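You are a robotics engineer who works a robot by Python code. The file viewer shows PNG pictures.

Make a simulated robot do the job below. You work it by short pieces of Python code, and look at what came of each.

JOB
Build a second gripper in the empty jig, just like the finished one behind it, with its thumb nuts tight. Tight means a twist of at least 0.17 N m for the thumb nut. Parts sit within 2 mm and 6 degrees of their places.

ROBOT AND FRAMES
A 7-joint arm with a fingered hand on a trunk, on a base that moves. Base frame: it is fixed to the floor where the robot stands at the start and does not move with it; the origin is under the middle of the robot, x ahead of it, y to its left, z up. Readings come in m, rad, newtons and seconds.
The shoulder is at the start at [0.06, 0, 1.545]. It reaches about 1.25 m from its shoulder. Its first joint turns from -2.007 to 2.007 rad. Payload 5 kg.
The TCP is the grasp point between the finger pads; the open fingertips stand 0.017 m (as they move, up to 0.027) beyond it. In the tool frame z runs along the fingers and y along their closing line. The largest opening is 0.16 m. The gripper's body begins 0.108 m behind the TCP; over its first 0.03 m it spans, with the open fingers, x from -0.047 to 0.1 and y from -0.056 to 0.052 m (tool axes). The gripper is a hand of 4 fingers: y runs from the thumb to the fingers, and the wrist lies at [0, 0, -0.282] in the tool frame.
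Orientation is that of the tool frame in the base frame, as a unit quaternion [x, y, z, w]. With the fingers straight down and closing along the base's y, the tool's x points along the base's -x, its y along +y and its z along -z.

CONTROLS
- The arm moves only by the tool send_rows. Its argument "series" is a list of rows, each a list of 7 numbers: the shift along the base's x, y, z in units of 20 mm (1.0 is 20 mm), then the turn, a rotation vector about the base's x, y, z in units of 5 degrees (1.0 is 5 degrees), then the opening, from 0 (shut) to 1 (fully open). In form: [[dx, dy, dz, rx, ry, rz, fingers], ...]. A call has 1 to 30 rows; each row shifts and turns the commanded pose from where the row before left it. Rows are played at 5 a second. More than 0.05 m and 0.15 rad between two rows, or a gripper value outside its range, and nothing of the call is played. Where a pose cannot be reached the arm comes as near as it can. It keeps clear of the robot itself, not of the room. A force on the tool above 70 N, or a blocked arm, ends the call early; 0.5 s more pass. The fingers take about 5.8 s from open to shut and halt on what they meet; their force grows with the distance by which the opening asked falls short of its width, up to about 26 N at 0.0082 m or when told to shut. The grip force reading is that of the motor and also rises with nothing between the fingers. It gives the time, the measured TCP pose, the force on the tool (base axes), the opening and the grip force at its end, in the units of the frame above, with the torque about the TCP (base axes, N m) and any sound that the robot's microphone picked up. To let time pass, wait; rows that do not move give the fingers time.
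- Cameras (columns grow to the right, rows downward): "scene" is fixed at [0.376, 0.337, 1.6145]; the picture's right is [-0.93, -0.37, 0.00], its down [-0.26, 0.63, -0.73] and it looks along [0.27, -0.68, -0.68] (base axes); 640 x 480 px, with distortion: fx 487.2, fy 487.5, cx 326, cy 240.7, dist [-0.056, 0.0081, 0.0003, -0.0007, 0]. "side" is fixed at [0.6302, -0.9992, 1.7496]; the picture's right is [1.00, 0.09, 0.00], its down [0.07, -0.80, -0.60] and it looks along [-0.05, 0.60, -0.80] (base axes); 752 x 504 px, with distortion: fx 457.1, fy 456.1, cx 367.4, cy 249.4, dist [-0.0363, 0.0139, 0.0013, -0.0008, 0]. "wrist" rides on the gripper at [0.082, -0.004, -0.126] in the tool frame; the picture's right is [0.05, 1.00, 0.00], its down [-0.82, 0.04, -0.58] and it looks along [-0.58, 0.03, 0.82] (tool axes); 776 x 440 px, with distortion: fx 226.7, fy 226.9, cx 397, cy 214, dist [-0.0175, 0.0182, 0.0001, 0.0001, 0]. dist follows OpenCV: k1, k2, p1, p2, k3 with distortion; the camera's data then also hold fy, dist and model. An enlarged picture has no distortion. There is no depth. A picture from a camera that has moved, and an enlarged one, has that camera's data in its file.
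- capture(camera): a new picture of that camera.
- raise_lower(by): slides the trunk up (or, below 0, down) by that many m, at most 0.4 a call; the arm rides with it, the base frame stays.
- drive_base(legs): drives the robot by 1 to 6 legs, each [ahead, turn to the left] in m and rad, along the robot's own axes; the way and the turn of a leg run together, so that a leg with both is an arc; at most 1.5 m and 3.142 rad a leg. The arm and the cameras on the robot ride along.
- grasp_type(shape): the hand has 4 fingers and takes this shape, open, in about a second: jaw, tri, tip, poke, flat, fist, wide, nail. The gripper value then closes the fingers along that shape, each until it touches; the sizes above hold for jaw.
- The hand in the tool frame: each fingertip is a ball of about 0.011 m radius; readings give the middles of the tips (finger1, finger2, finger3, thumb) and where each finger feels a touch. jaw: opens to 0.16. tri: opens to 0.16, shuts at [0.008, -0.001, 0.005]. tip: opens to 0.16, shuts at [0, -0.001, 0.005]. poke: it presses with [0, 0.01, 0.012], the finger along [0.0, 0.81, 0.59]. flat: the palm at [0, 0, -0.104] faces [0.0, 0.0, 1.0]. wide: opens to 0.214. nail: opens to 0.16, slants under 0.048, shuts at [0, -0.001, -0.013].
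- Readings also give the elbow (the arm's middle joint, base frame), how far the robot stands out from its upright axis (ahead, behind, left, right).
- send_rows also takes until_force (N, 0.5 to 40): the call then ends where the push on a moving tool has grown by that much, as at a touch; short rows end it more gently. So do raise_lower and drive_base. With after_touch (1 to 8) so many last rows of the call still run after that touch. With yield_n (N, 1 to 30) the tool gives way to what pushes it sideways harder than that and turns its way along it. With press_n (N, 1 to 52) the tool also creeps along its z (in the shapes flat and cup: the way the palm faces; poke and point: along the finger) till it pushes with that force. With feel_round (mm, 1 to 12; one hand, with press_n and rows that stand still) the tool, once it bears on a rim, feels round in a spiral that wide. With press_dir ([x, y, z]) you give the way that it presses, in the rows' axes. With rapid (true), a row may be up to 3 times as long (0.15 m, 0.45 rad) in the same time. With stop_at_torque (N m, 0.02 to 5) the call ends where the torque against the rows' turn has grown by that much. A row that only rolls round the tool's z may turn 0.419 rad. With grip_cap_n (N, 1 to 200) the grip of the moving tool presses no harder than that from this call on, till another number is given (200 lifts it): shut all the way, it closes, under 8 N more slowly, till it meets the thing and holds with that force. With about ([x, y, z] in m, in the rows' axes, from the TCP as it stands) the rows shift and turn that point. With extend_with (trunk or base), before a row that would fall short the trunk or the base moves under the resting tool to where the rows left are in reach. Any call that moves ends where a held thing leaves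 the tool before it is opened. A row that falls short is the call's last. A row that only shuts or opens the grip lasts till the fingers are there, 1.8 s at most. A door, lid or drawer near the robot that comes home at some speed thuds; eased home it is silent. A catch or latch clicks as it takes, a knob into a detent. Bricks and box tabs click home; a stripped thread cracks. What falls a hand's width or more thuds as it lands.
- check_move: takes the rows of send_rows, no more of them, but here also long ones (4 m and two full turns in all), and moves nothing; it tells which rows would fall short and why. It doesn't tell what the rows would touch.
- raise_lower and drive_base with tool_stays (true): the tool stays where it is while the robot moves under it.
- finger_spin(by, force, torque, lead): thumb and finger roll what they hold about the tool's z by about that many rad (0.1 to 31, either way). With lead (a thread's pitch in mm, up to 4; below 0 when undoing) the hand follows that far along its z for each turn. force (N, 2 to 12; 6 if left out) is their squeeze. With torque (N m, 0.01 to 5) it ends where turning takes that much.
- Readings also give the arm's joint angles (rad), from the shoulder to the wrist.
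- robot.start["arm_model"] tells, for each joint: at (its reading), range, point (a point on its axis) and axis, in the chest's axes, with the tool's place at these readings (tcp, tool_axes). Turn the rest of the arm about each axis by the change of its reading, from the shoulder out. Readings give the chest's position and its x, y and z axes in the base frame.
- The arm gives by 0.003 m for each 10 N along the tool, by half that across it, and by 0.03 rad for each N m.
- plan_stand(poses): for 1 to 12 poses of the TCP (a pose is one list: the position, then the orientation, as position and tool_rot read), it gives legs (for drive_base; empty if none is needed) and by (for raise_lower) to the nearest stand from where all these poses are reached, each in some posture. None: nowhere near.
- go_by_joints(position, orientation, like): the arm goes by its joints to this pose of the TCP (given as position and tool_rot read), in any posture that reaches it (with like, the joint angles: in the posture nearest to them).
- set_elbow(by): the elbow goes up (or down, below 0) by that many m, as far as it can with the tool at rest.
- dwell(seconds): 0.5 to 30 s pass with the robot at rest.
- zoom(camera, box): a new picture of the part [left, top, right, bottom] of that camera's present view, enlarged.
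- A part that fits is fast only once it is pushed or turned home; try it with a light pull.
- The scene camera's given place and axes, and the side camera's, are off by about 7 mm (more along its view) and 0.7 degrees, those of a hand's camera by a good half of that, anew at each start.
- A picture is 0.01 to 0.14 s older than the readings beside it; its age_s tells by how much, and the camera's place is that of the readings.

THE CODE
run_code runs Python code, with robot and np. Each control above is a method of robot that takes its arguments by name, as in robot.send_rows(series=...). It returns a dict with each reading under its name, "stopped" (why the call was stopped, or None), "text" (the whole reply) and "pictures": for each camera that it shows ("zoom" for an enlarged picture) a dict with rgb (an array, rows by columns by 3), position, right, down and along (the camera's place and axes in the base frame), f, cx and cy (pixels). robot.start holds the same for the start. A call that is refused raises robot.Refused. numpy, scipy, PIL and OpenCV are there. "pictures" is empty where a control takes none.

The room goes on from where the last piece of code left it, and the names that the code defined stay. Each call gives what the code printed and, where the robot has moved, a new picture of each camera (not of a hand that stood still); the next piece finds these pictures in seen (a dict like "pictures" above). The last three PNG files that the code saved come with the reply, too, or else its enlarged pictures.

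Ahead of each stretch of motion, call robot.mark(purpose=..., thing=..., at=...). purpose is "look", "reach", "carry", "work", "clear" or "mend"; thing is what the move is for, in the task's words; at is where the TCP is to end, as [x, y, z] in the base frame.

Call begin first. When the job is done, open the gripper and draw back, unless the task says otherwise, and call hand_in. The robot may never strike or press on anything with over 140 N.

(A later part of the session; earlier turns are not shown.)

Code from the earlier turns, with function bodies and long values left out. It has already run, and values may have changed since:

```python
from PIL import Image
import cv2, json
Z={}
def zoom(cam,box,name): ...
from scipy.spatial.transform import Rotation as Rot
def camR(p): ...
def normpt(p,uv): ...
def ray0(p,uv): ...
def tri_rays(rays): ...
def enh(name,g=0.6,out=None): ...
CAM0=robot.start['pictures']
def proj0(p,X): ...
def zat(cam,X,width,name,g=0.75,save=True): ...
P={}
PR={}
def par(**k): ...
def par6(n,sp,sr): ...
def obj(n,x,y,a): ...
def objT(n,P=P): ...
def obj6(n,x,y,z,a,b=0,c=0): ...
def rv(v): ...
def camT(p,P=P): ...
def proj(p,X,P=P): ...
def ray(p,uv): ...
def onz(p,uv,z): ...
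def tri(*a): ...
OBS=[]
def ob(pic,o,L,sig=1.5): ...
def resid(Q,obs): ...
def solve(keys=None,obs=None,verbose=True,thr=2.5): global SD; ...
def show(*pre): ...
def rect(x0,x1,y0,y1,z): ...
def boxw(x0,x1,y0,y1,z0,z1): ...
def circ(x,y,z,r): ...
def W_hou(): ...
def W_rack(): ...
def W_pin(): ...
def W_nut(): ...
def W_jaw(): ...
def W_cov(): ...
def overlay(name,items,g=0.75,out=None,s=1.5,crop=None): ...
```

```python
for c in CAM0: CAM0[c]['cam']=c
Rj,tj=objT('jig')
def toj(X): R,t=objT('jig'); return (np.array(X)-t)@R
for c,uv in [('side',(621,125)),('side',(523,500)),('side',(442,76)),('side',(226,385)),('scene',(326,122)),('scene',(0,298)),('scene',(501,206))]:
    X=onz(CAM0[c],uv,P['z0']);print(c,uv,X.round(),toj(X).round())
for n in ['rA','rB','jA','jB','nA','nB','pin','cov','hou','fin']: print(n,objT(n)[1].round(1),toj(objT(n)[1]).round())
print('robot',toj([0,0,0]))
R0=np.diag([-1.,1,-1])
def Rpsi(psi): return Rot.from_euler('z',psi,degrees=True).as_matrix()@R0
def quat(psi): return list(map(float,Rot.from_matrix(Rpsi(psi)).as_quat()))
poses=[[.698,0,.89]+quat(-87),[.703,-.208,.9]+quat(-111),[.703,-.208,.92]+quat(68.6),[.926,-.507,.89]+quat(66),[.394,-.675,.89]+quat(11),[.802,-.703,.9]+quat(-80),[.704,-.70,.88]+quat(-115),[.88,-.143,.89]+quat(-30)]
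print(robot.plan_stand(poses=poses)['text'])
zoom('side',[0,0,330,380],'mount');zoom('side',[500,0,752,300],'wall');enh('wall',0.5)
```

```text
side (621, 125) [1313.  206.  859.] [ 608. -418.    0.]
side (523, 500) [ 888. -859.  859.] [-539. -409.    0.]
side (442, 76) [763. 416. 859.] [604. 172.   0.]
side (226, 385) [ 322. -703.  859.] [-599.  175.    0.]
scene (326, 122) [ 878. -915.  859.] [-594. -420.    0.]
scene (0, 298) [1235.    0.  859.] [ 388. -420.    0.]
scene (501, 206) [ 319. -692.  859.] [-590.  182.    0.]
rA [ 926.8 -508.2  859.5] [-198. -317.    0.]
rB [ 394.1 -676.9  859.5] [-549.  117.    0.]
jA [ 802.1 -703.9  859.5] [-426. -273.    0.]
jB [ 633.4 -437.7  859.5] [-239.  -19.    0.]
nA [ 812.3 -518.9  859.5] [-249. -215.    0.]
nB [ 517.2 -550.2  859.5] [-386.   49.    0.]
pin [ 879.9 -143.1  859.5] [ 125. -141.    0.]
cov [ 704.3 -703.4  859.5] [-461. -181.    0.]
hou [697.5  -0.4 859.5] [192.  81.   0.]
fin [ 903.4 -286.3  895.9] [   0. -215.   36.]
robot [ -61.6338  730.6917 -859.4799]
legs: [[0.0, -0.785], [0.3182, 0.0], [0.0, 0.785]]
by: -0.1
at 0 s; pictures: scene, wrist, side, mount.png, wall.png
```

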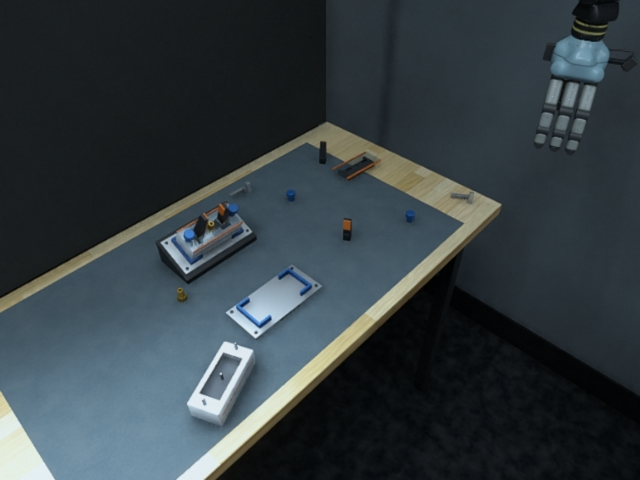

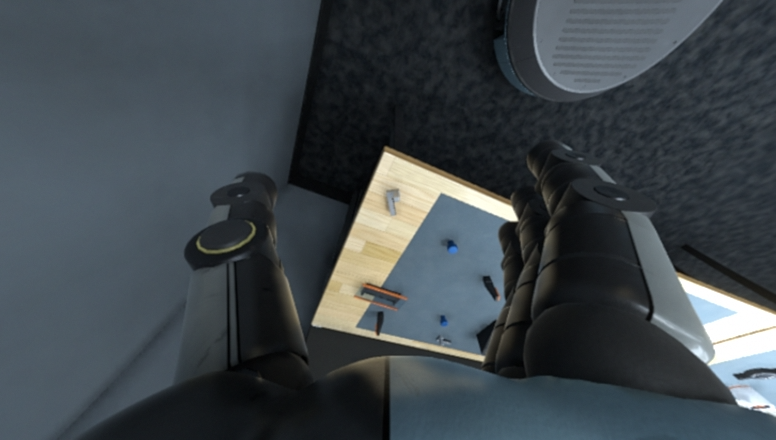

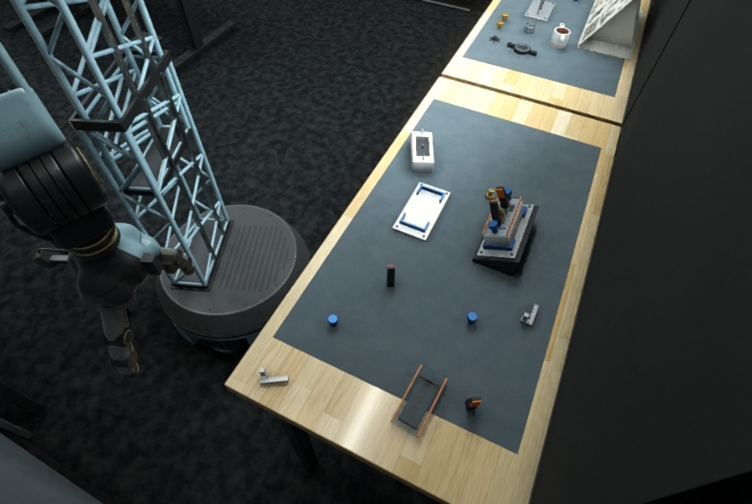

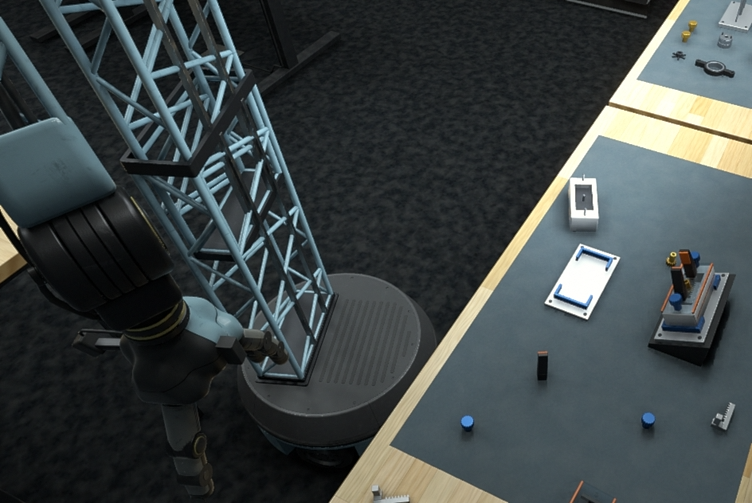

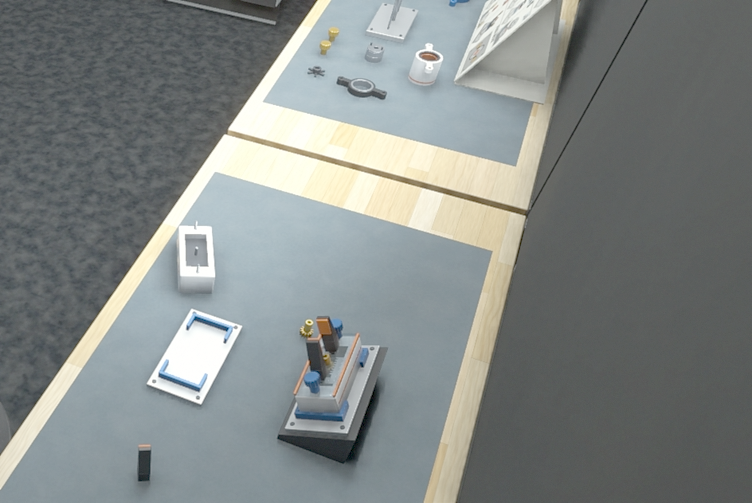

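```python
LAST=[robot.start]
def rd(r,quiet=False):
    LAST[0]=r
    if not quiet:
        R=Rot.from_quat(r['tool_rot']).as_matrix()
        e=Rot.from_matrix(R@R0.T).as_euler('ZYX',degrees=True)
        print('t',r.get('time'),'pos',np.round(np.array(r['position'])*1000,1),'ypr',e.round(2),'F',r.get('wrist_force'),'T',r.get('wrist_torque'),'open',r.get('opening'),'ff',r.get('finger_force'),'stop',r['stopped'])
    return r
robot.mark(purpose='reach',thing='housing',at=[0.6975,0.0,0.89])
r=rd(robot.drive_base(legs=[[0,-1.65],[0.25,0.95]],tool_stays=True));print(r['text'])
```

```text
t 21.5 pos [ 271.2 -680.3 1112.5] ypr [ 1.15 -0.11 -0.12] F [-0.4, -0.1, 0.1] T [0.0, -0.02, 0.02] open 0.16 ff 0.0 stop None
time: 21.5
position: [0.2712, -0.6803, 1.1125]
tool_rot: [-0.01, 1.0, -0.001, 0.001]
wrist_force: [-0.4, -0.1, 0.1]
wrist_torque: [0.0, -0.02, 0.02]
opening: 0.16
finger_force: 0.0
shape: jaw
fingertips: [[0.03, 0.0902, 0.0066], [0.0001, 0.0899, 0.0056], [-0.03, 0.0904, 0.0057], [-0.0012, -0.0918, 0.0043]]
joint angles: [0.656, 0.82, 0.019, 2.314, -1.196, 0.014, -1.689]
elbow: [0.2531, -0.6394, 1.8536]
trunk travel left (down, up): [-0.9, 0.09]
robot x, y, heading: [0.103, -0.2191, -0.651]
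stands out: [0.492, 0.31, 0.35, 0.356]
chest position: [0.1034, -0.2192, 1.5453]
chest axes: [[0.7954, -0.6061, -0.0001], [0.6061, 0.7954, 0.0001], [0.0001, -0.0001, 1.0]]
at 22 s; pictures: scene, wrist, side
```

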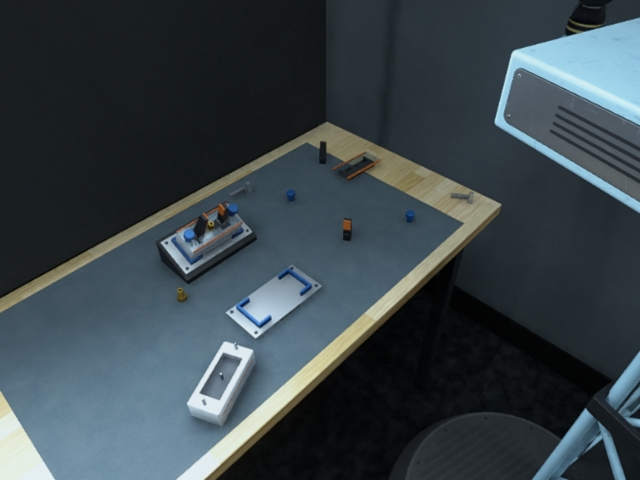

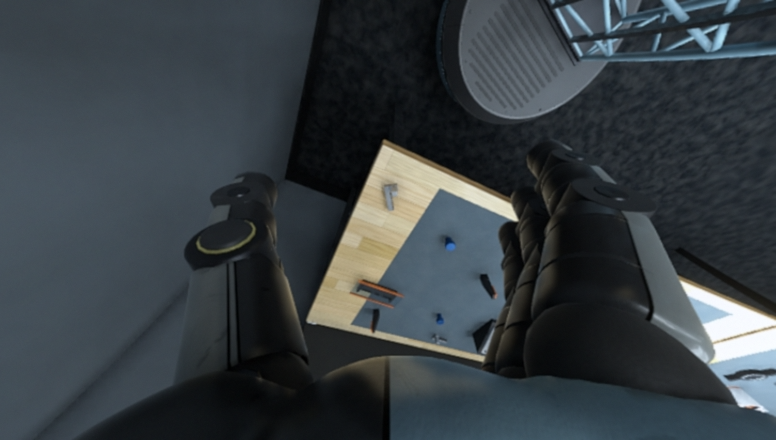

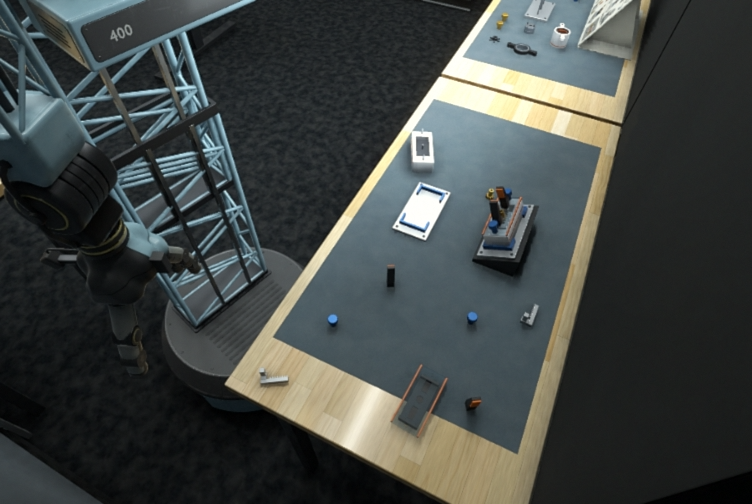

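```python
ST={}
def station(n,sp=0.3,sr=0.05):
    global CUR
    CUR=n; par6(n+'_',sp,sr); ST[n]=LAST[0]
    WP[n]=robot.capture(camera='wrist')['pictures']['wrist']; WP[n]['cam']='wrist'; WP[n]['st']=n; Z[n+'_full']=WP[n]
WP={}
def zw(cam,X,width,name,g=0.75,save=True):
    "zoom on world point X (mm), field width in mm"
    p=CAM0[cam] if cam!='wrist' else WP[CUR]
    X=np.array(X,float);uv=proj(p,X)[0];R,t=camT(p);z=((X-t)@R)[2];H,W=p['rgb'].shape[:2]
    w=width*p['f']/z; h=w*H/W
    l=np.clip(uv[0]-w/2,0,max(0,W-w)); t=np.clip(uv[1]-h/2,0,max(0,H-h))
    r=robot.zoom(camera=cam,box=[int(round(l)),int(round(t)),int(min(W,round(l+w))),int(min(H,round(t+h)))])
    q=r['pictures']['zoom']; q['cam']=cam; q['st']=CUR; Z[name]=q
    if save: enh(name,g)
    return q
def W(o,p): R,t=objT(o); return R@np.array(p,float)+t
station('s1')
def uvof(o):
    p=Z[o['pic']]; return o['n']*p['f']+[p['cx'],p['cy']]
def transfer(src,dst,hw=18,sr=40):
    out=[]
    for o in [o for o in OBS if o['pic']==src]:
        X=W(o['o'],eval(o['code'],{},P)); uv=uvof(o)
        # local affine via horizontal plane
        S=np.array([uv,uv+[10,0],uv+[0,10]]); D=np.array([proj(Z[dst],onz(src,s,X[2]))[0] for s in S])
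        A=cv2.getAffineTransform((D-D[0]+hw).astype(np.float32),S.astype(np.float32))
        T=cv2.warpAffine(Z[src]['rgb'],A,(2*hw+1,2*hw+1),flags=cv2.INTER_LINEAR|cv2.WARP_INVERSE_MAP)
        I=cv2.getRectSubPix(Z[dst]['rgb'],(2*(hw+sr)+1,)*2,tuple(map(float,D[0])))
        m=cv2.matchTemplate(I,T,cv2.TM_CCOEFF_NORMED);_,v,_,(x,y)=cv2.minMaxLoc(m)
        if 0<x<2*sr and 0<y<2*sr and v>0.85:
            dx=0.5*(m[y,x-1]-m[y,x+1])/(m[y,x-1]-2*m[y,x]+m[y,x+1]);dy=0.5*(m[y-1,x]-m[y+1,x])/(m[y-1,x]-2*m[y,x]+m[y+1,x])
            d=np.array([x+dx-sr,y+dy-sr]); ob(dst,o['o'],[(o['e'],D[0]+d)],o['sig']); out.append(d)
    print(dst,len(out),np.median(out,0) if out else None)
for src,c,w in [('rBW',[412,-678,875],140),('rAW',[940,-490,875],160),('jAW',[803,-703,896],200),('jBW',[633,-427,899],200),('cvW',[704,-697,875],200),('nAW',[812,-513,875],120),('nBW',[518,-544,875],120)]:
    zw('wrist',c,w,src+'1',save=False); transfer(src,src+'1')
for i in range(6): PR[f's0_{i}']=(0,5 if i<3 else 0.5)
solve(thr=3);show('s0_','s1_','wrist','scene','side','z0','hou','jig')
```

```text
rBW1 8 [ 7.4702 -2.6028]
rAW1 4 [ 8.338  -0.3157]
jAW1 8 [ 6.6881 -0.0959]
jBW1 7 [8.4291 0.1475]
cvW1 6 [5.4403 0.0768]
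nAW1 1 [ 8.4196 -0.4563]
nBW1 0 None
rms 0.6623542478235502
  out rBD rB -r_bx,-r_yo,0 [-3.9963 -2.5834]
  out cvW1 cov c_l,c_wo,c_z0 [ 3.6098 -0.5525]
s0_0=0.90(0.54)  s0_1=0.31(0.57)  s0_2=-1.57(0.61)  s0_3=0.09(0.07)  s0_4=0.07(0.07)  s0_5=-0.00(0.06)
s1_0=-0.01(0.30)  s1_1=0.03(0.30)  s1_2=0.01(0.30)  s1_3=0.01(0.05)  s1_4=-0.00(0.05)  s1_5=0.01(0.05)
wrist0=-0.55(2.39)  wrist1=2.72(2.72)  wrist2=0.18(2.34)  wrist3=0.27(0.07)  wrist4=0.00(0.12)  wrist5=0.34(0.16)
scene0=3.57(4.07)  scene1=5.72(3.52)  scene2=-4.89(5.58)  scene3=0.36(0.03)  scene4=-0.07(0.14)  scene5=0.02(0.13)
side0=-2.62(3.24)  side1=2.50(2.62)  side2=1.59(4.31)  side3=-0.17(0.04)  side4=0.08(0.12)  side5=-0.06(0.15)
z0=860.69(3.64)
hou_x=696.72(3.60)  hou_y=-0.01(4.50)  hou_a=92.71(0.21)
jig_x=702.33(3.35)  jig_y=-207.93(3.62)  jig_a=68.67(0.19)
at 22 s; pictures: 074_zoom.png, 075_zoom.png, 076_zoom.png
```

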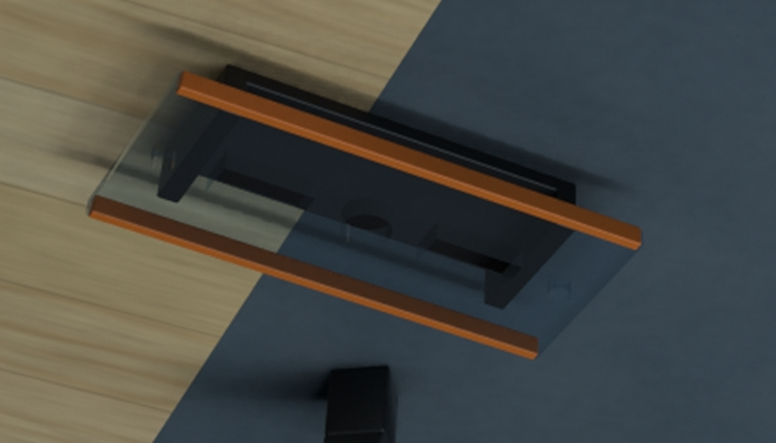

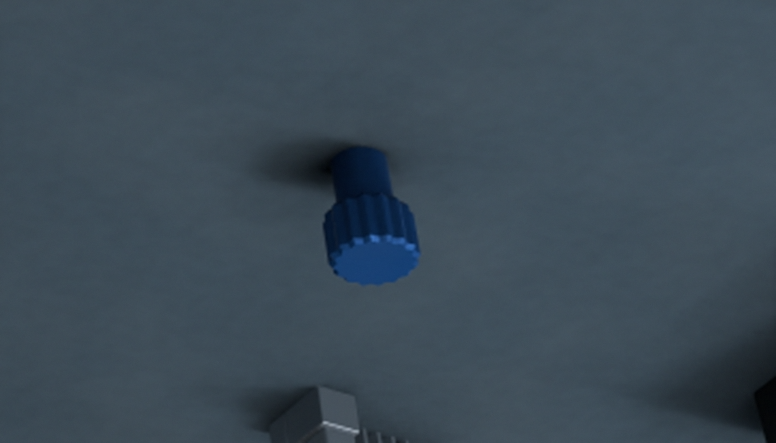

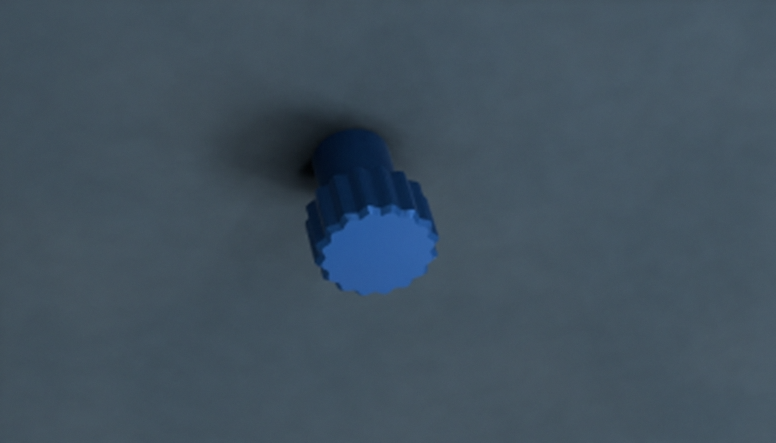

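```python
OPEN=[0.16]
def cur():
    r=LAST[0]; return np.array(r['position'])*1000,Rot.from_quat(r['tool_rot']).as_matrix()
CMD=[None]
def path_rows(p0,Ra,pts,Rb=None,op=None,v=200,blend=40,rot=(0,1),opr=(0,1),nmin=2,w=0.6):
    pts=[np.array(p0,float)]+[np.array(p,float) for p in pts]
    D=[pts[0]]
    for i in range(1,len(pts)-1):
        a,b,c=pts[i-1:i+2]; la,lc=np.linalg.norm(b-a),np.linalg.norm(c-b)
        A=b+(a-b)*min(blend/la,0.5);C=b+(c-b)*min(blend/lc,0.5)
        for t in np.linspace(0,1,12): D.append((1-t)**2*A+2*t*(1-t)*b+t*t*C)
    D.append(pts[-1]);D=np.array(D)
    s=np.r_[0,np.cumsum(np.linalg.norm(np.diff(D,axis=0),axis=1)+1e-9)];L=s[-1]
    Rb=Ra if Rb is None else Rb
    rvv=Rot.from_matrix(Rb@Ra.T).as_rotvec()
    o0=OPEN[0];o1=o0 if op is None else op
    n=nmin
    while True:
        k=np.arange(n)+0.5; vel=np.minimum(1,np.minimum(k,n-k)/min(3.5,n/2)); u=np.r_[0,np.cumsum(vel)]/vel.sum()
        X=np.array([np.interp(u*L,s,D[:,j]) for j in range(3)]).T
        fr=np.clip((u-rot[0])/(rot[1]-rot[0]),0,1)
        if np.diff(u).max()*L<=v*0.2 and np.diff(fr).max()*np.linalg.norm(rvv)<=w*0.2: break
        n+=1
    fo=np.clip((u-opr[0])/(opr[1]-opr[0]),0,1)
    return [[*map(float,(X[i+1]-X[i])/20),*map(float,np.degrees(rvv)*(fr[i+1]-fr[i])/5),float(np.clip((o0+(o1-o0)*fo[i+1])/0.16,0,1))] for i in range(n)]
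def send(rows,quiet=False,**kw):
    for i in range(0,len(rows),30):
        r=robot.send_rows(series=rows[i:i+30],**kw); LAST[0]=r; OPEN[0]=rows[min(i+30,len(rows))-1][6]*0.16
        if r['stopped']: break
    rd(r,quiet)
    extra=[l for l in r['text'].split('\n') if l.split(':')[0] not in ('time','position','tool_rot','wrist_force','wrist_torque','opening','finger_force','shape','elbow','trunk travel left (down, up)','robot x, y, heading','stands out','chest position','chest axes')]
    if not quiet: print('   ',' | '.join(extra))
    return r
def go(pts,psi=None,op=None,check=False,kw={},R=None,**k):
    p0,Ra=cur()
    Rb=R if R is not None else (None if psi is None else Rpsi(psi))
    rows=path_rows(p0,Ra,pts,Rb,op,**k)
    if check:
        rr=np.array(rows); m=int(np.ceil(len(rr)/30)); rr=[[*map(float,rr[i:i+m,:6].sum(0)),float(rr[i,6])] for i in range(0,len(rr),m)]
        print(len(rows),robot.check_move(series=rr)['text']); return
    r=send(rows,**kw); print('    err',(cur()[0]-np.array(pts[-1])).round(2)); return r
r=rd(robot.raise_lower(by=-0.24,tool_stays=True));print(r['joint angles'],r['elbow'])
go([[600,-450,1080],[696.7,0,965]],psi=-87.3,op=0.09,blend=200,check=True)
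```

```text
t 25.7 pos [ 271.1 -680.5 1112.9] ypr [ 1.15 -0.11 -0.12] F [-0.1, 0.1, 1.0] T [-0.02, 0.01, 0.01] open 0.16 ff 0.1 stop None
[1.417, 0.407, 0.885, 2.353, -0.572, 0.599, -2.327] [0.0733, -0.468, 1.7501]
25 every row is in reach
fingertips at the last pose, as now bent (base frame): [[0.787, 0.034, 0.958], [0.788, 0.004, 0.958], [0.79, -0.026, 0.958], [0.607, -0.004, 0.96]]
at 26 s; pictures: scene, wrist, side
```

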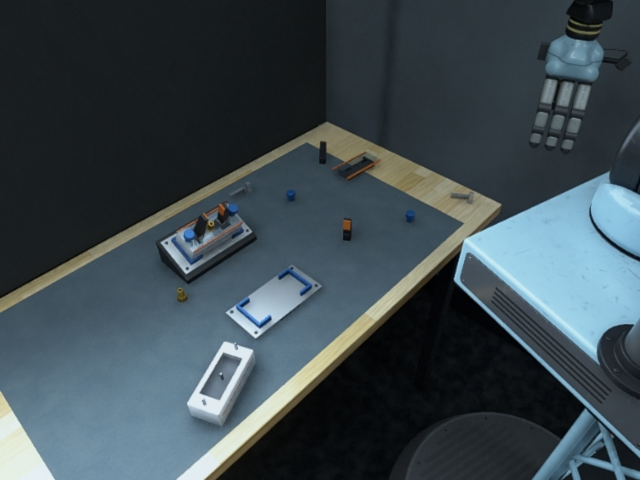

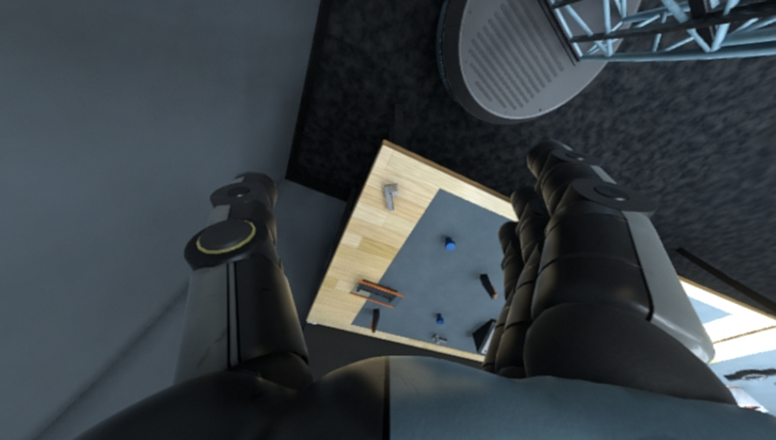

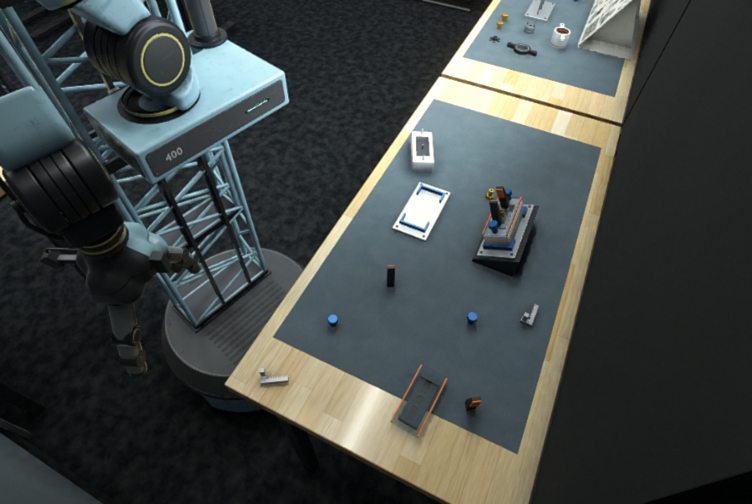

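```python
go([[560,-500,1080],[650,-260,1020]],psi=-58,op=0.11,blend=200)
station('s2',0.7,0.1)
zw('wrist',W('jig',[0,0,15]),330,'gW2',1.0)
zw('wrist',W('fin',[0,0,50]),220,'fW2',0.8)
zw('wrist',W('nA',[0,0,15]),90,'nAW2',0.8)
```

```text
t 30.0 pos [ 652.8 -261.5 1019.8] ypr [-58.15  -0.16  -0.04] F [0.4, 0.3, 0.4] T [-0.02, 0.01, -0.01] open 0.1092 ff 0.1 stop None
    fingertips: [[0.0299, 0.0661, 0.0061], [0.0002, 0.0655, 0.0065], [-0.0301, 0.0661, 0.006], [-0.0004, -0.0672, 0.0043]] | joint angles: [-0.304, 0.569, 0.396, 2.227, -0.527, 0.435, -0.077] | joints allow a turn about the tool's z of: [4.712, -3.491]
    err [ 2.8 -1.5 -0.2]
at 30 s; pictures: scene, wrist, side, gW2.png, fW2.png, nAW2.png
```

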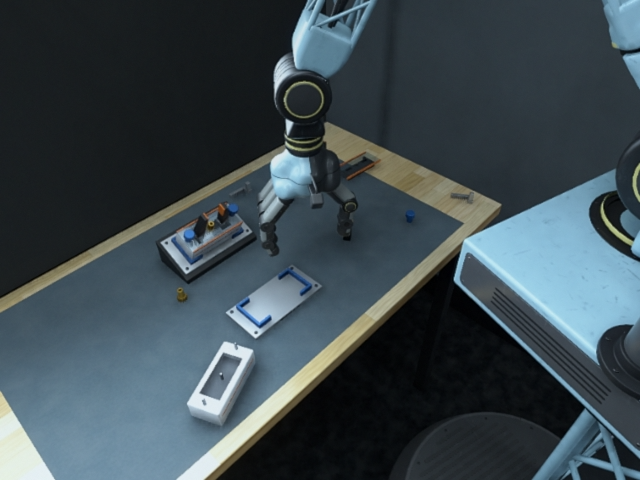

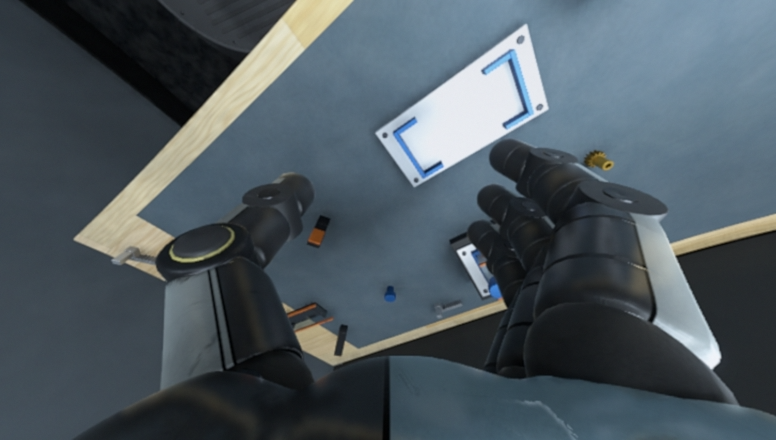

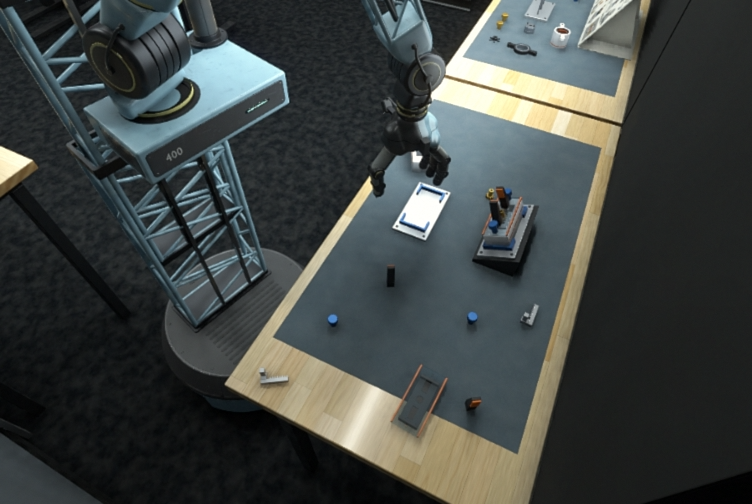

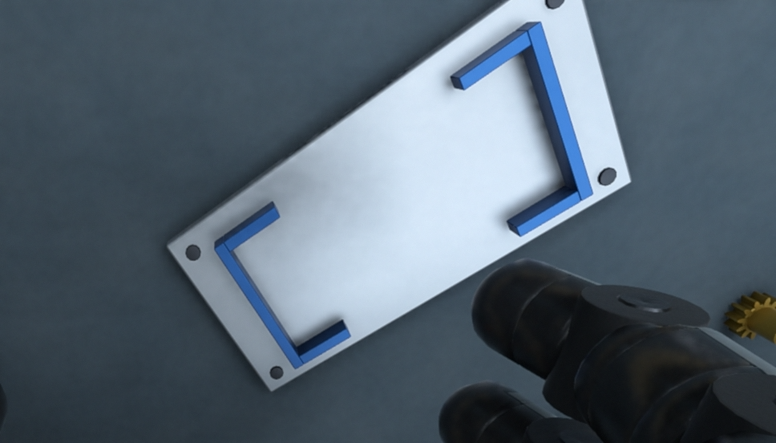

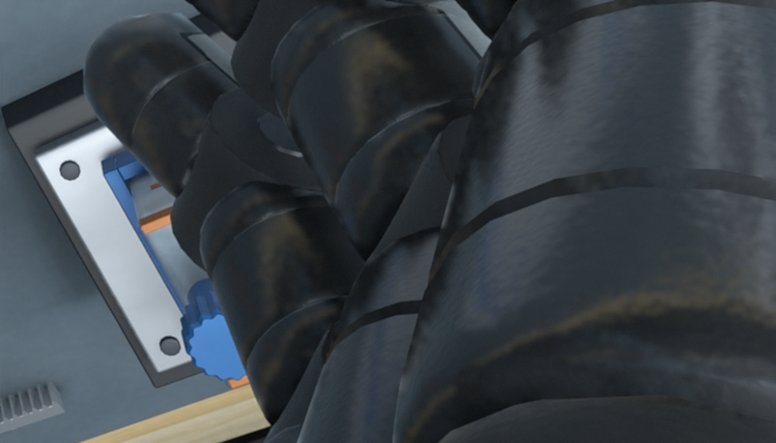

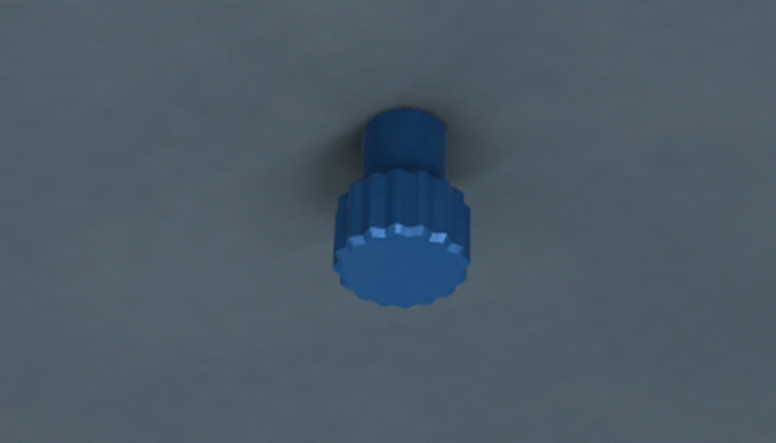

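```python
ob('gW2','jig',[('-g_sx,g_sy,g_sz',(193,252.5)),('-g_sx,-g_sy,g_sz',(276.5,374)),('g_sx,-g_sy,g_sz',(608,176.5)),('g_ix+g_t,g_iy+g_t,g_z1',(541,23)),('g_ix+g_t,-g_iy-g_t,g_z1',(592.5,193.5)),('-g_ix-g_t,g_iy+g_t,g_z1',(214,248)),('-g_ix-g_t,-g_iy-g_t,g_z1',(295,368))],0.8)
ob('fW2','fin',[('-g_sx,g_sy,g_sz',(69.5,170)),('-g_sx,-g_sy,g_sz',(169.5,346.5))],1.0)
ob('nAW2','nA',[('0,0,n_h',(402.5,270))],1.5)
zw('wrist',W('pin',[0,0,15]),90,'pW2',0.8)
zw('wrist',W('jB',[0,0,30]),150,'jBW2',0.5)
zw('wrist',W('m1',[0,-20,0]),200,'mW2',0.8)
print(WP['s2']['position'],Z['mW2']['position'],seen['wrist']['position'],LAST[0]['pictures'].keys())
r=robot.capture(camera='wrist');print(r['text'],r.keys())
```

```text
[ 0.6067 -0.1921  1.1446] [ 0.6067 -0.1921  1.1446] [ 0.6067 -0.1921  1.1446] dict_keys([])
taken dict_keys(['stopped', 'text', 'taken', 'pictures'])
at 30 s; pictures: pW2.png, jBW2.png, mW2.png
```

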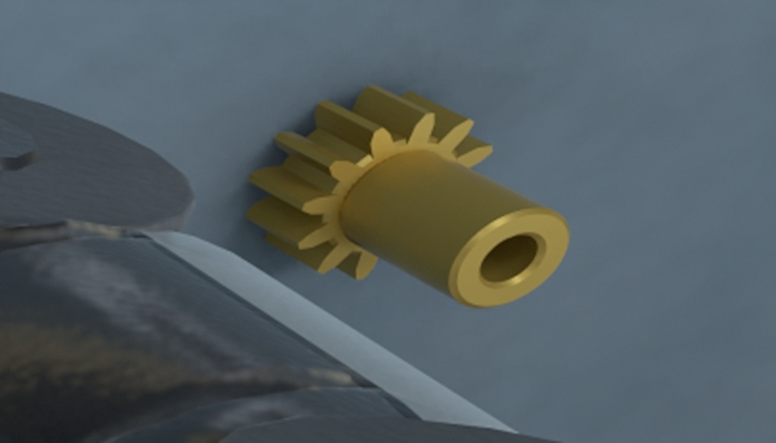

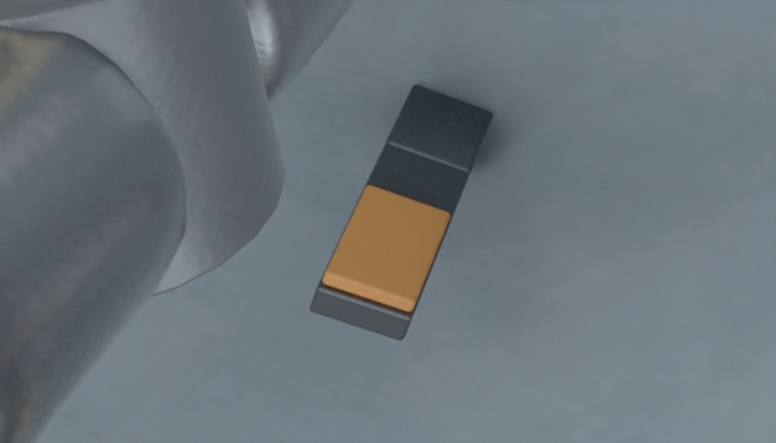

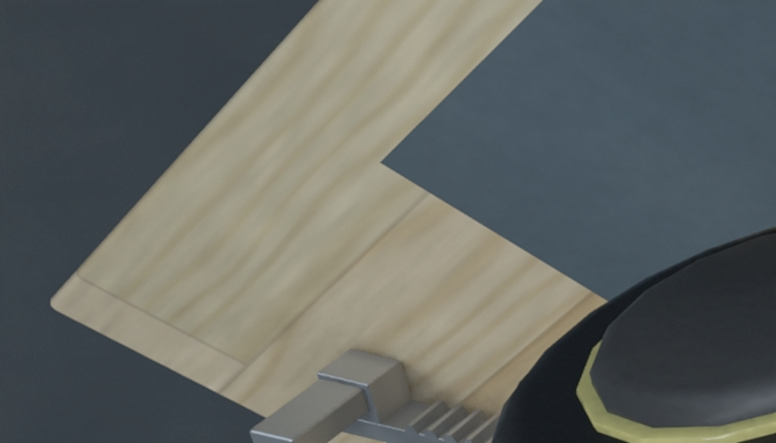

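```python
ob('pW2','pin',[('0,0,p_h',(511.5,259.5))],1.5)
ob('jBW2','jB',[('j_a,j_b,0',(415,84)),('j_a,-j_b,0',(494,113)),('j_a-j_tt,j_b,j_zt',(309,311)),('j_a-j_tt,-j_b,j_zt',(403,340))],1.5)
ob('mW2','m1',[('0,0,0',(380,162))],1.0)
for i in range(6): PR[f's1_{i}']=(0,0.7 if i<3 else 0.1)
solve(thr=3);show('s0_','s1_','s2_','wrist','scene','side','z0','hou','jig','h_','g_')
```

```text
rms 0.6647770288873751
  out rBD rB -r_bx,-r_yo,0 [-4.0872 -2.6069]
  out cvW1 cov c_l,c_wo,c_z0 [ 3.6144 -0.55  ]
s0_0=0.97(0.81)  s0_1=0.67(0.76)  s0_2=-1.84(0.76)  s0_3=0.14(0.09)  s0_4=0.08(0.08)  s0_5=0.07(0.08)
s1_0=0.03(0.68)  s1_1=0.30(0.66)  s1_2=-0.15(0.62)  s1_3=0.05(0.08)  s1_4=0.02(0.07)  s1_5=0.08(0.08)
s2_0=-0.12(0.69)  s2_1=-0.11(0.65)  s2_2=0.24(0.62)  s2_3=-0.03(0.08)  s2_4=-0.02(0.07)  s2_5=-0.05(0.08)
wrist0=-1.02(1.69)  wrist1=3.46(2.69)  wrist2=0.86(2.24)  wrist3=0.22(0.08)  wrist4=0.00(0.11)  wrist5=0.24(0.13)
scene0=1.58(3.02)  scene1=5.89(3.06)  scene2=-7.01(4.39)  scene3=0.36(0.03)  scene4=-0.08(0.11)  scene5=0.00(0.10)
side0=-0.39(1.56)  side1=2.61(1.85)  side2=-0.33(2.80)  side3=-0.15(0.04)  side4=0.07(0.09)  side5=-0.08(0.12)
z0=860.14(3.14)
hou_x=698.83(2.12)  hou_y=1.60(3.04)  hou_a=92.73(0.17)
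jig_x=704.54(1.68)  jig_y=-206.82(2.31)  jig_a=68.69(0.15)
h_st=56.18(0.26)  h_sz=57.21(0.38)  h_pz=45.80(0.40)  h_px=41.91(0.19)  h_py=18.97(0.11)  h_z=40.19(0.29)  h_fz=30.04(0.35)
g_sx=81.24(0.32)  g_sy=36.10(0.16)  g_sz=9.27(0.20)  g_ix=65.76(0.26)  g_iy=29.82(0.13)  g_t=4.64(0.08)  g_z0=7.98(0.19)  g_z1=19.55(0.18)  g_ex=40.24(0.18)
at 30 s; pictures: none, as the robot has not moved
```

```python
for k,v in dict(h_st=56,g_sx=81,g_sy=36,h_z=40,g_z0=8).items(): PR[k]=(v,0.05)
def toolT(st):
    r=ST[st] if isinstance(st,str) else st
    return Rot.from_quat(r['tool_rot']).as_matrix(),np.array(r['position'])*1000
def tips(st):
    r=ST[st] if isinstance(st,str) else st
    R,t=toolT(r); return np.array(r['fingertips'])*1000@R.T+t
def sphere_w(p,C,rad):
    R,t=camT(p);d=C-t;D=np.linalg.norm(d);d/=D
    a=np.cross(d,[0.3,0.2,1]);a/=np.linalg.norm(a);b=np.cross(d,a)
    rr=rad*np.sqrt(1-(rad/D)**2);c=C-d*rad*rad/D
    th=np.linspace(0,2*np.pi,61);return c+rr*(np.outer(np.cos(th),a)+np.outer(np.sin(th),b))
I3=(np.eye(3),np.zeros(3))
T=tips('s2')
for n,c,w in [('tf',(T[0]+T[2])/2,130),('tt',T[3],70)]:
    q=zw('wrist',c,w,n,save=False); overlay(n,[(I3,[sphere_w(q,x,11) for x in T])],0.6)
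q=zw('scene',T.mean(0),200,'ts',save=False); overlay('ts',[(I3,[sphere_w(q,x,11) for x in T])],0.6)
```

```text
at 30 s; pictures: tf_o.png, tt_o.png, ts_o.png
```

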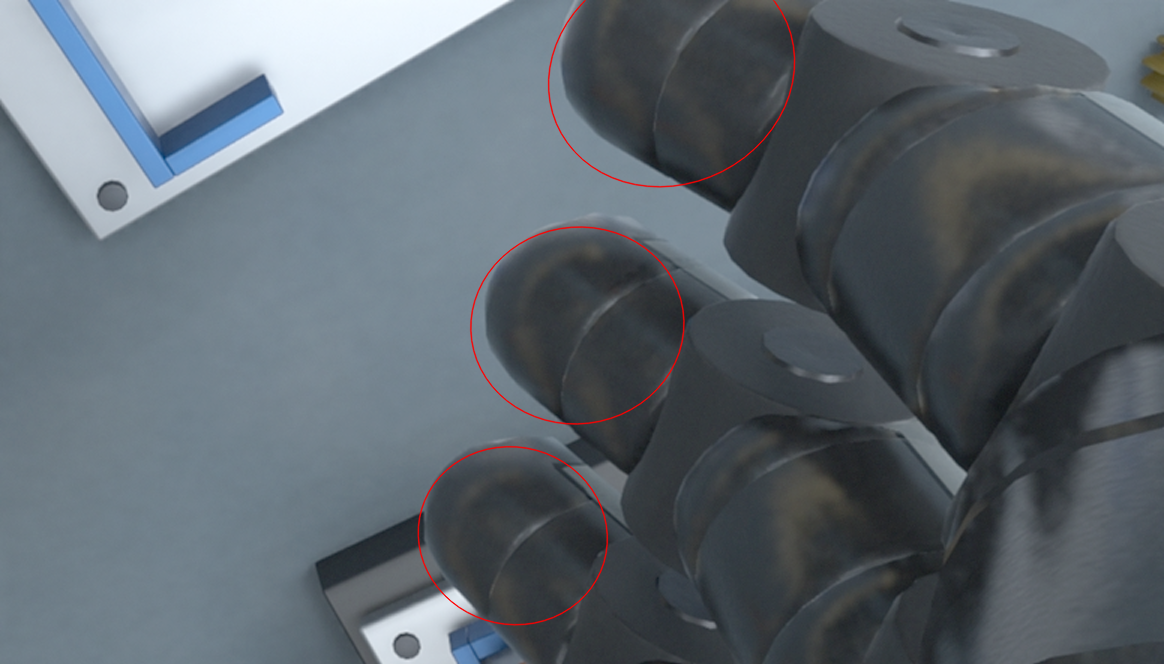

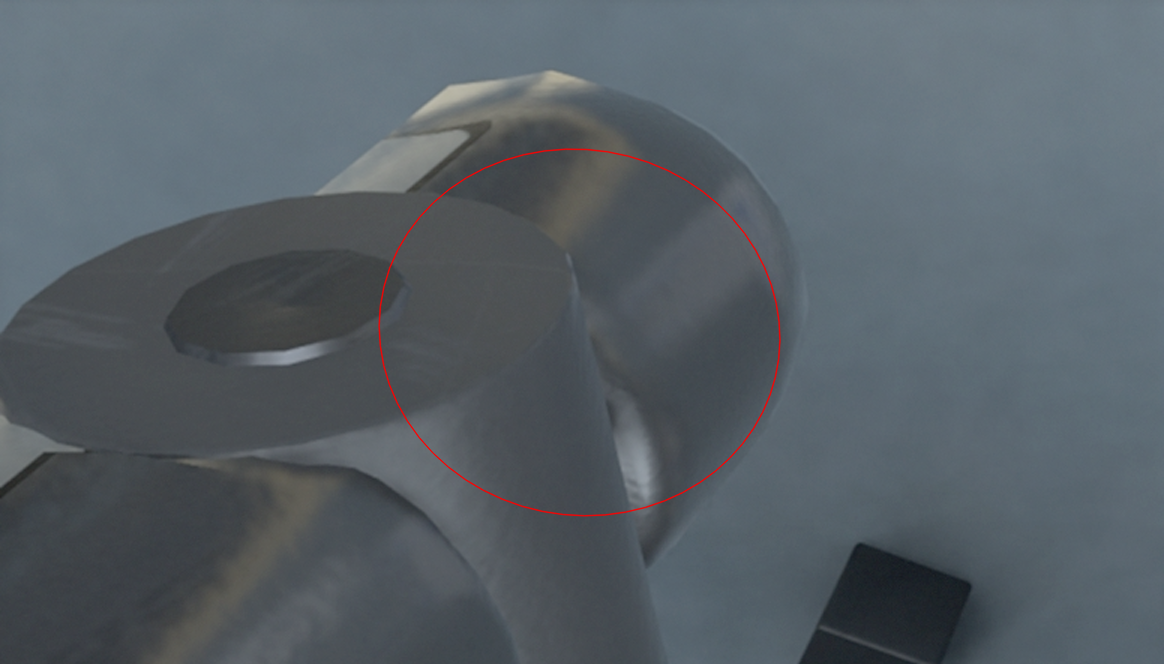

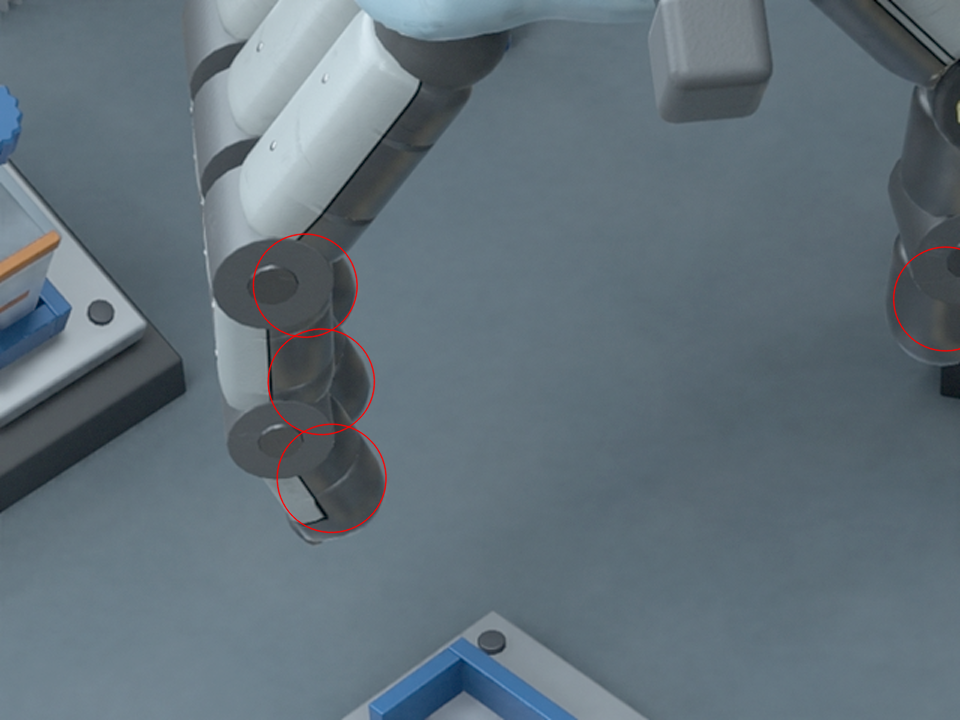

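```python
par(t_rf=10.6,t_rt=12.6);PR['t_rf']=(10.8,0.4);PR['t_rt']=(12.8,0.4)
def obsph(pic,C,rad,L,s=1.5,sig=0.35):
    for uv in L: OBS.append(dict(pic=pic,o=None,e='sph '+rad,C=np.array(C,float),rad=rad,n=normpt(Z[pic],(np.array(uv)+0.5)/s-0.5),sig=sig))
def stT(st,Q=P):
    "true tool pose at a station, by the fitted station offsets"
    R,t=toolT(st); p=WP[st]
    if 'R0' not in p: p['R0']=camR(p)
    Rc=p['R0'];tc=np.array(p['position'])*1000
    t2=tc+Rc@np.array([Q[f'{st}_{i}'] for i in range(3)]);R2=Rc@rv([Q[f'{st}_{i}'] for i in range(3,6)])
    D=R2@Rc.T; return D@R,t2+D@(t-tc)
def resid(Q,obs):
    ct={};ot={};r=[]
    for o in obs:
        p=Z[o['pic']]; key=(p['cam'],p.get('st') if p['cam']=='wrist' else None)
        if key not in ct: ct[key]=camT(p,Q)
        R,t=ct[key]
        if o['o'] is None:
            if p['st'] not in ot: ot[p['st']]=stT(p['st'],Q)
            Ro,to=ot[p['st']]; c=(Ro@o['C']+to-t)@R; d=np.array([*o['n'],1]);d/=np.sqrt(d@d)
            r.append([(np.sqrt(c@c-(c@d)**2)-Q[o['rad']])/o['sig'],0]);continue
        if o['o'] not in ot: ot[o['o']]=objT(o['o'],Q)
        Ro,to=ot[o['o']]
        c=(Ro@np.array(eval(o['code'],{'np':np},Q),float)+to-t)@R
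        r.append((c[:2]/c[2]-o['n'])*p['f']/o['sig'])
    return np.concatenate(r)
obsph('tf',[30,65.8,6.2],'t_rf',[(561,65),(566,92),(592,128),(568,25)])
obsph('tf',[0,65.8,6.2],'t_rf',[(485,305),(489,338),(510,370),(497,266),(525,236)])
obsph('tf',[-30,65.8,6.2],'t_rf',[(425,520),(430,548),(450,580),(435,488),(460,458)])
obsph('tt',[-0.4,-67.3,4.3],'t_rt',[(805,300),(795,230),(750,165),(660,108),(790,380),(730,470)])
obsph('ts',[30,65.8,6.2],'t_rf',[(385,480),(378,508),(352,530)])
obsph('ts',[-0.4,-67.3,4.3],'t_rt',[(887,300),(897,342),(930,363)])
solve(thr=3);show('s2_','wrist','t_','z0','hou','jig')
h=W('hou',[0,0,0])
go([[690,-60,1000],[h[0],h[1],h[2]+85]],psi=P['hou_a']-180,op=0.08,blend=100)
station('s3',0.7,0.1)
zw('wrist',W('hou',[0,0,45]),260,'hW3',1.2)
overlay('hW3',[('hou',W_hou())],1.2)
zw('wrist',W('jig',[0,0,15]),200,'gW3',1.0);
```

```text
rms 0.6523009843854172
  out rBD rB -r_bx,-r_yo,0 [-4.0463 -2.6131]
  out cvW1 cov c_l,c_wo,c_z0 [ 3.6136 -0.5451]
s2_0=0.07(0.58)  s2_1=-0.15(0.61)  s2_2=0.02(0.58)  s2_3=-0.01(0.07)  s2_4=-0.01(0.07)  s2_5=-0.03(0.07)
wrist0=-1.47(0.41)  wrist1=5.01(0.28)  wrist2=3.04(0.60)  wrist3=0.22(0.08)  wrist4=-0.00(0.09)  wrist5=0.21(0.08)
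t_rf=10.49(0.29)  t_rt=13.04(0.27)
z0=860.18(0.77)
hou_x=699.62(0.93)  hou_y=-0.93(0.77)  hou_a=92.74(0.12)
jig_x=705.35(0.73)  jig_y=-208.73(0.69)  jig_a=68.71(0.09)
t 32.7 pos [699.2   1.2 944.3] ypr [-87.16   0.32   0.17] F [-0.4, -0.1, 0.2] T [-0.02, -0.02, -0.04] open 0.0811 ff 0.1 stop None
    fingertips: [[0.0301, 0.0498, 0.0069], [0.0003, 0.0509, 0.0053], [-0.03, 0.051, 0.0062], [0.0001, -0.0547, 0.0035]] | joint angles: [-0.911, 0.792, 0.22, 1.95, -0.365, 0.435, 0.698] | joints allow a turn about the tool's z of: [3.491, -4.363]
    err [-0.42  2.13 -0.88]
at 33 s; pictures: scene, wrist, side, hW3.png, hW3_o.png, gW3.png
```

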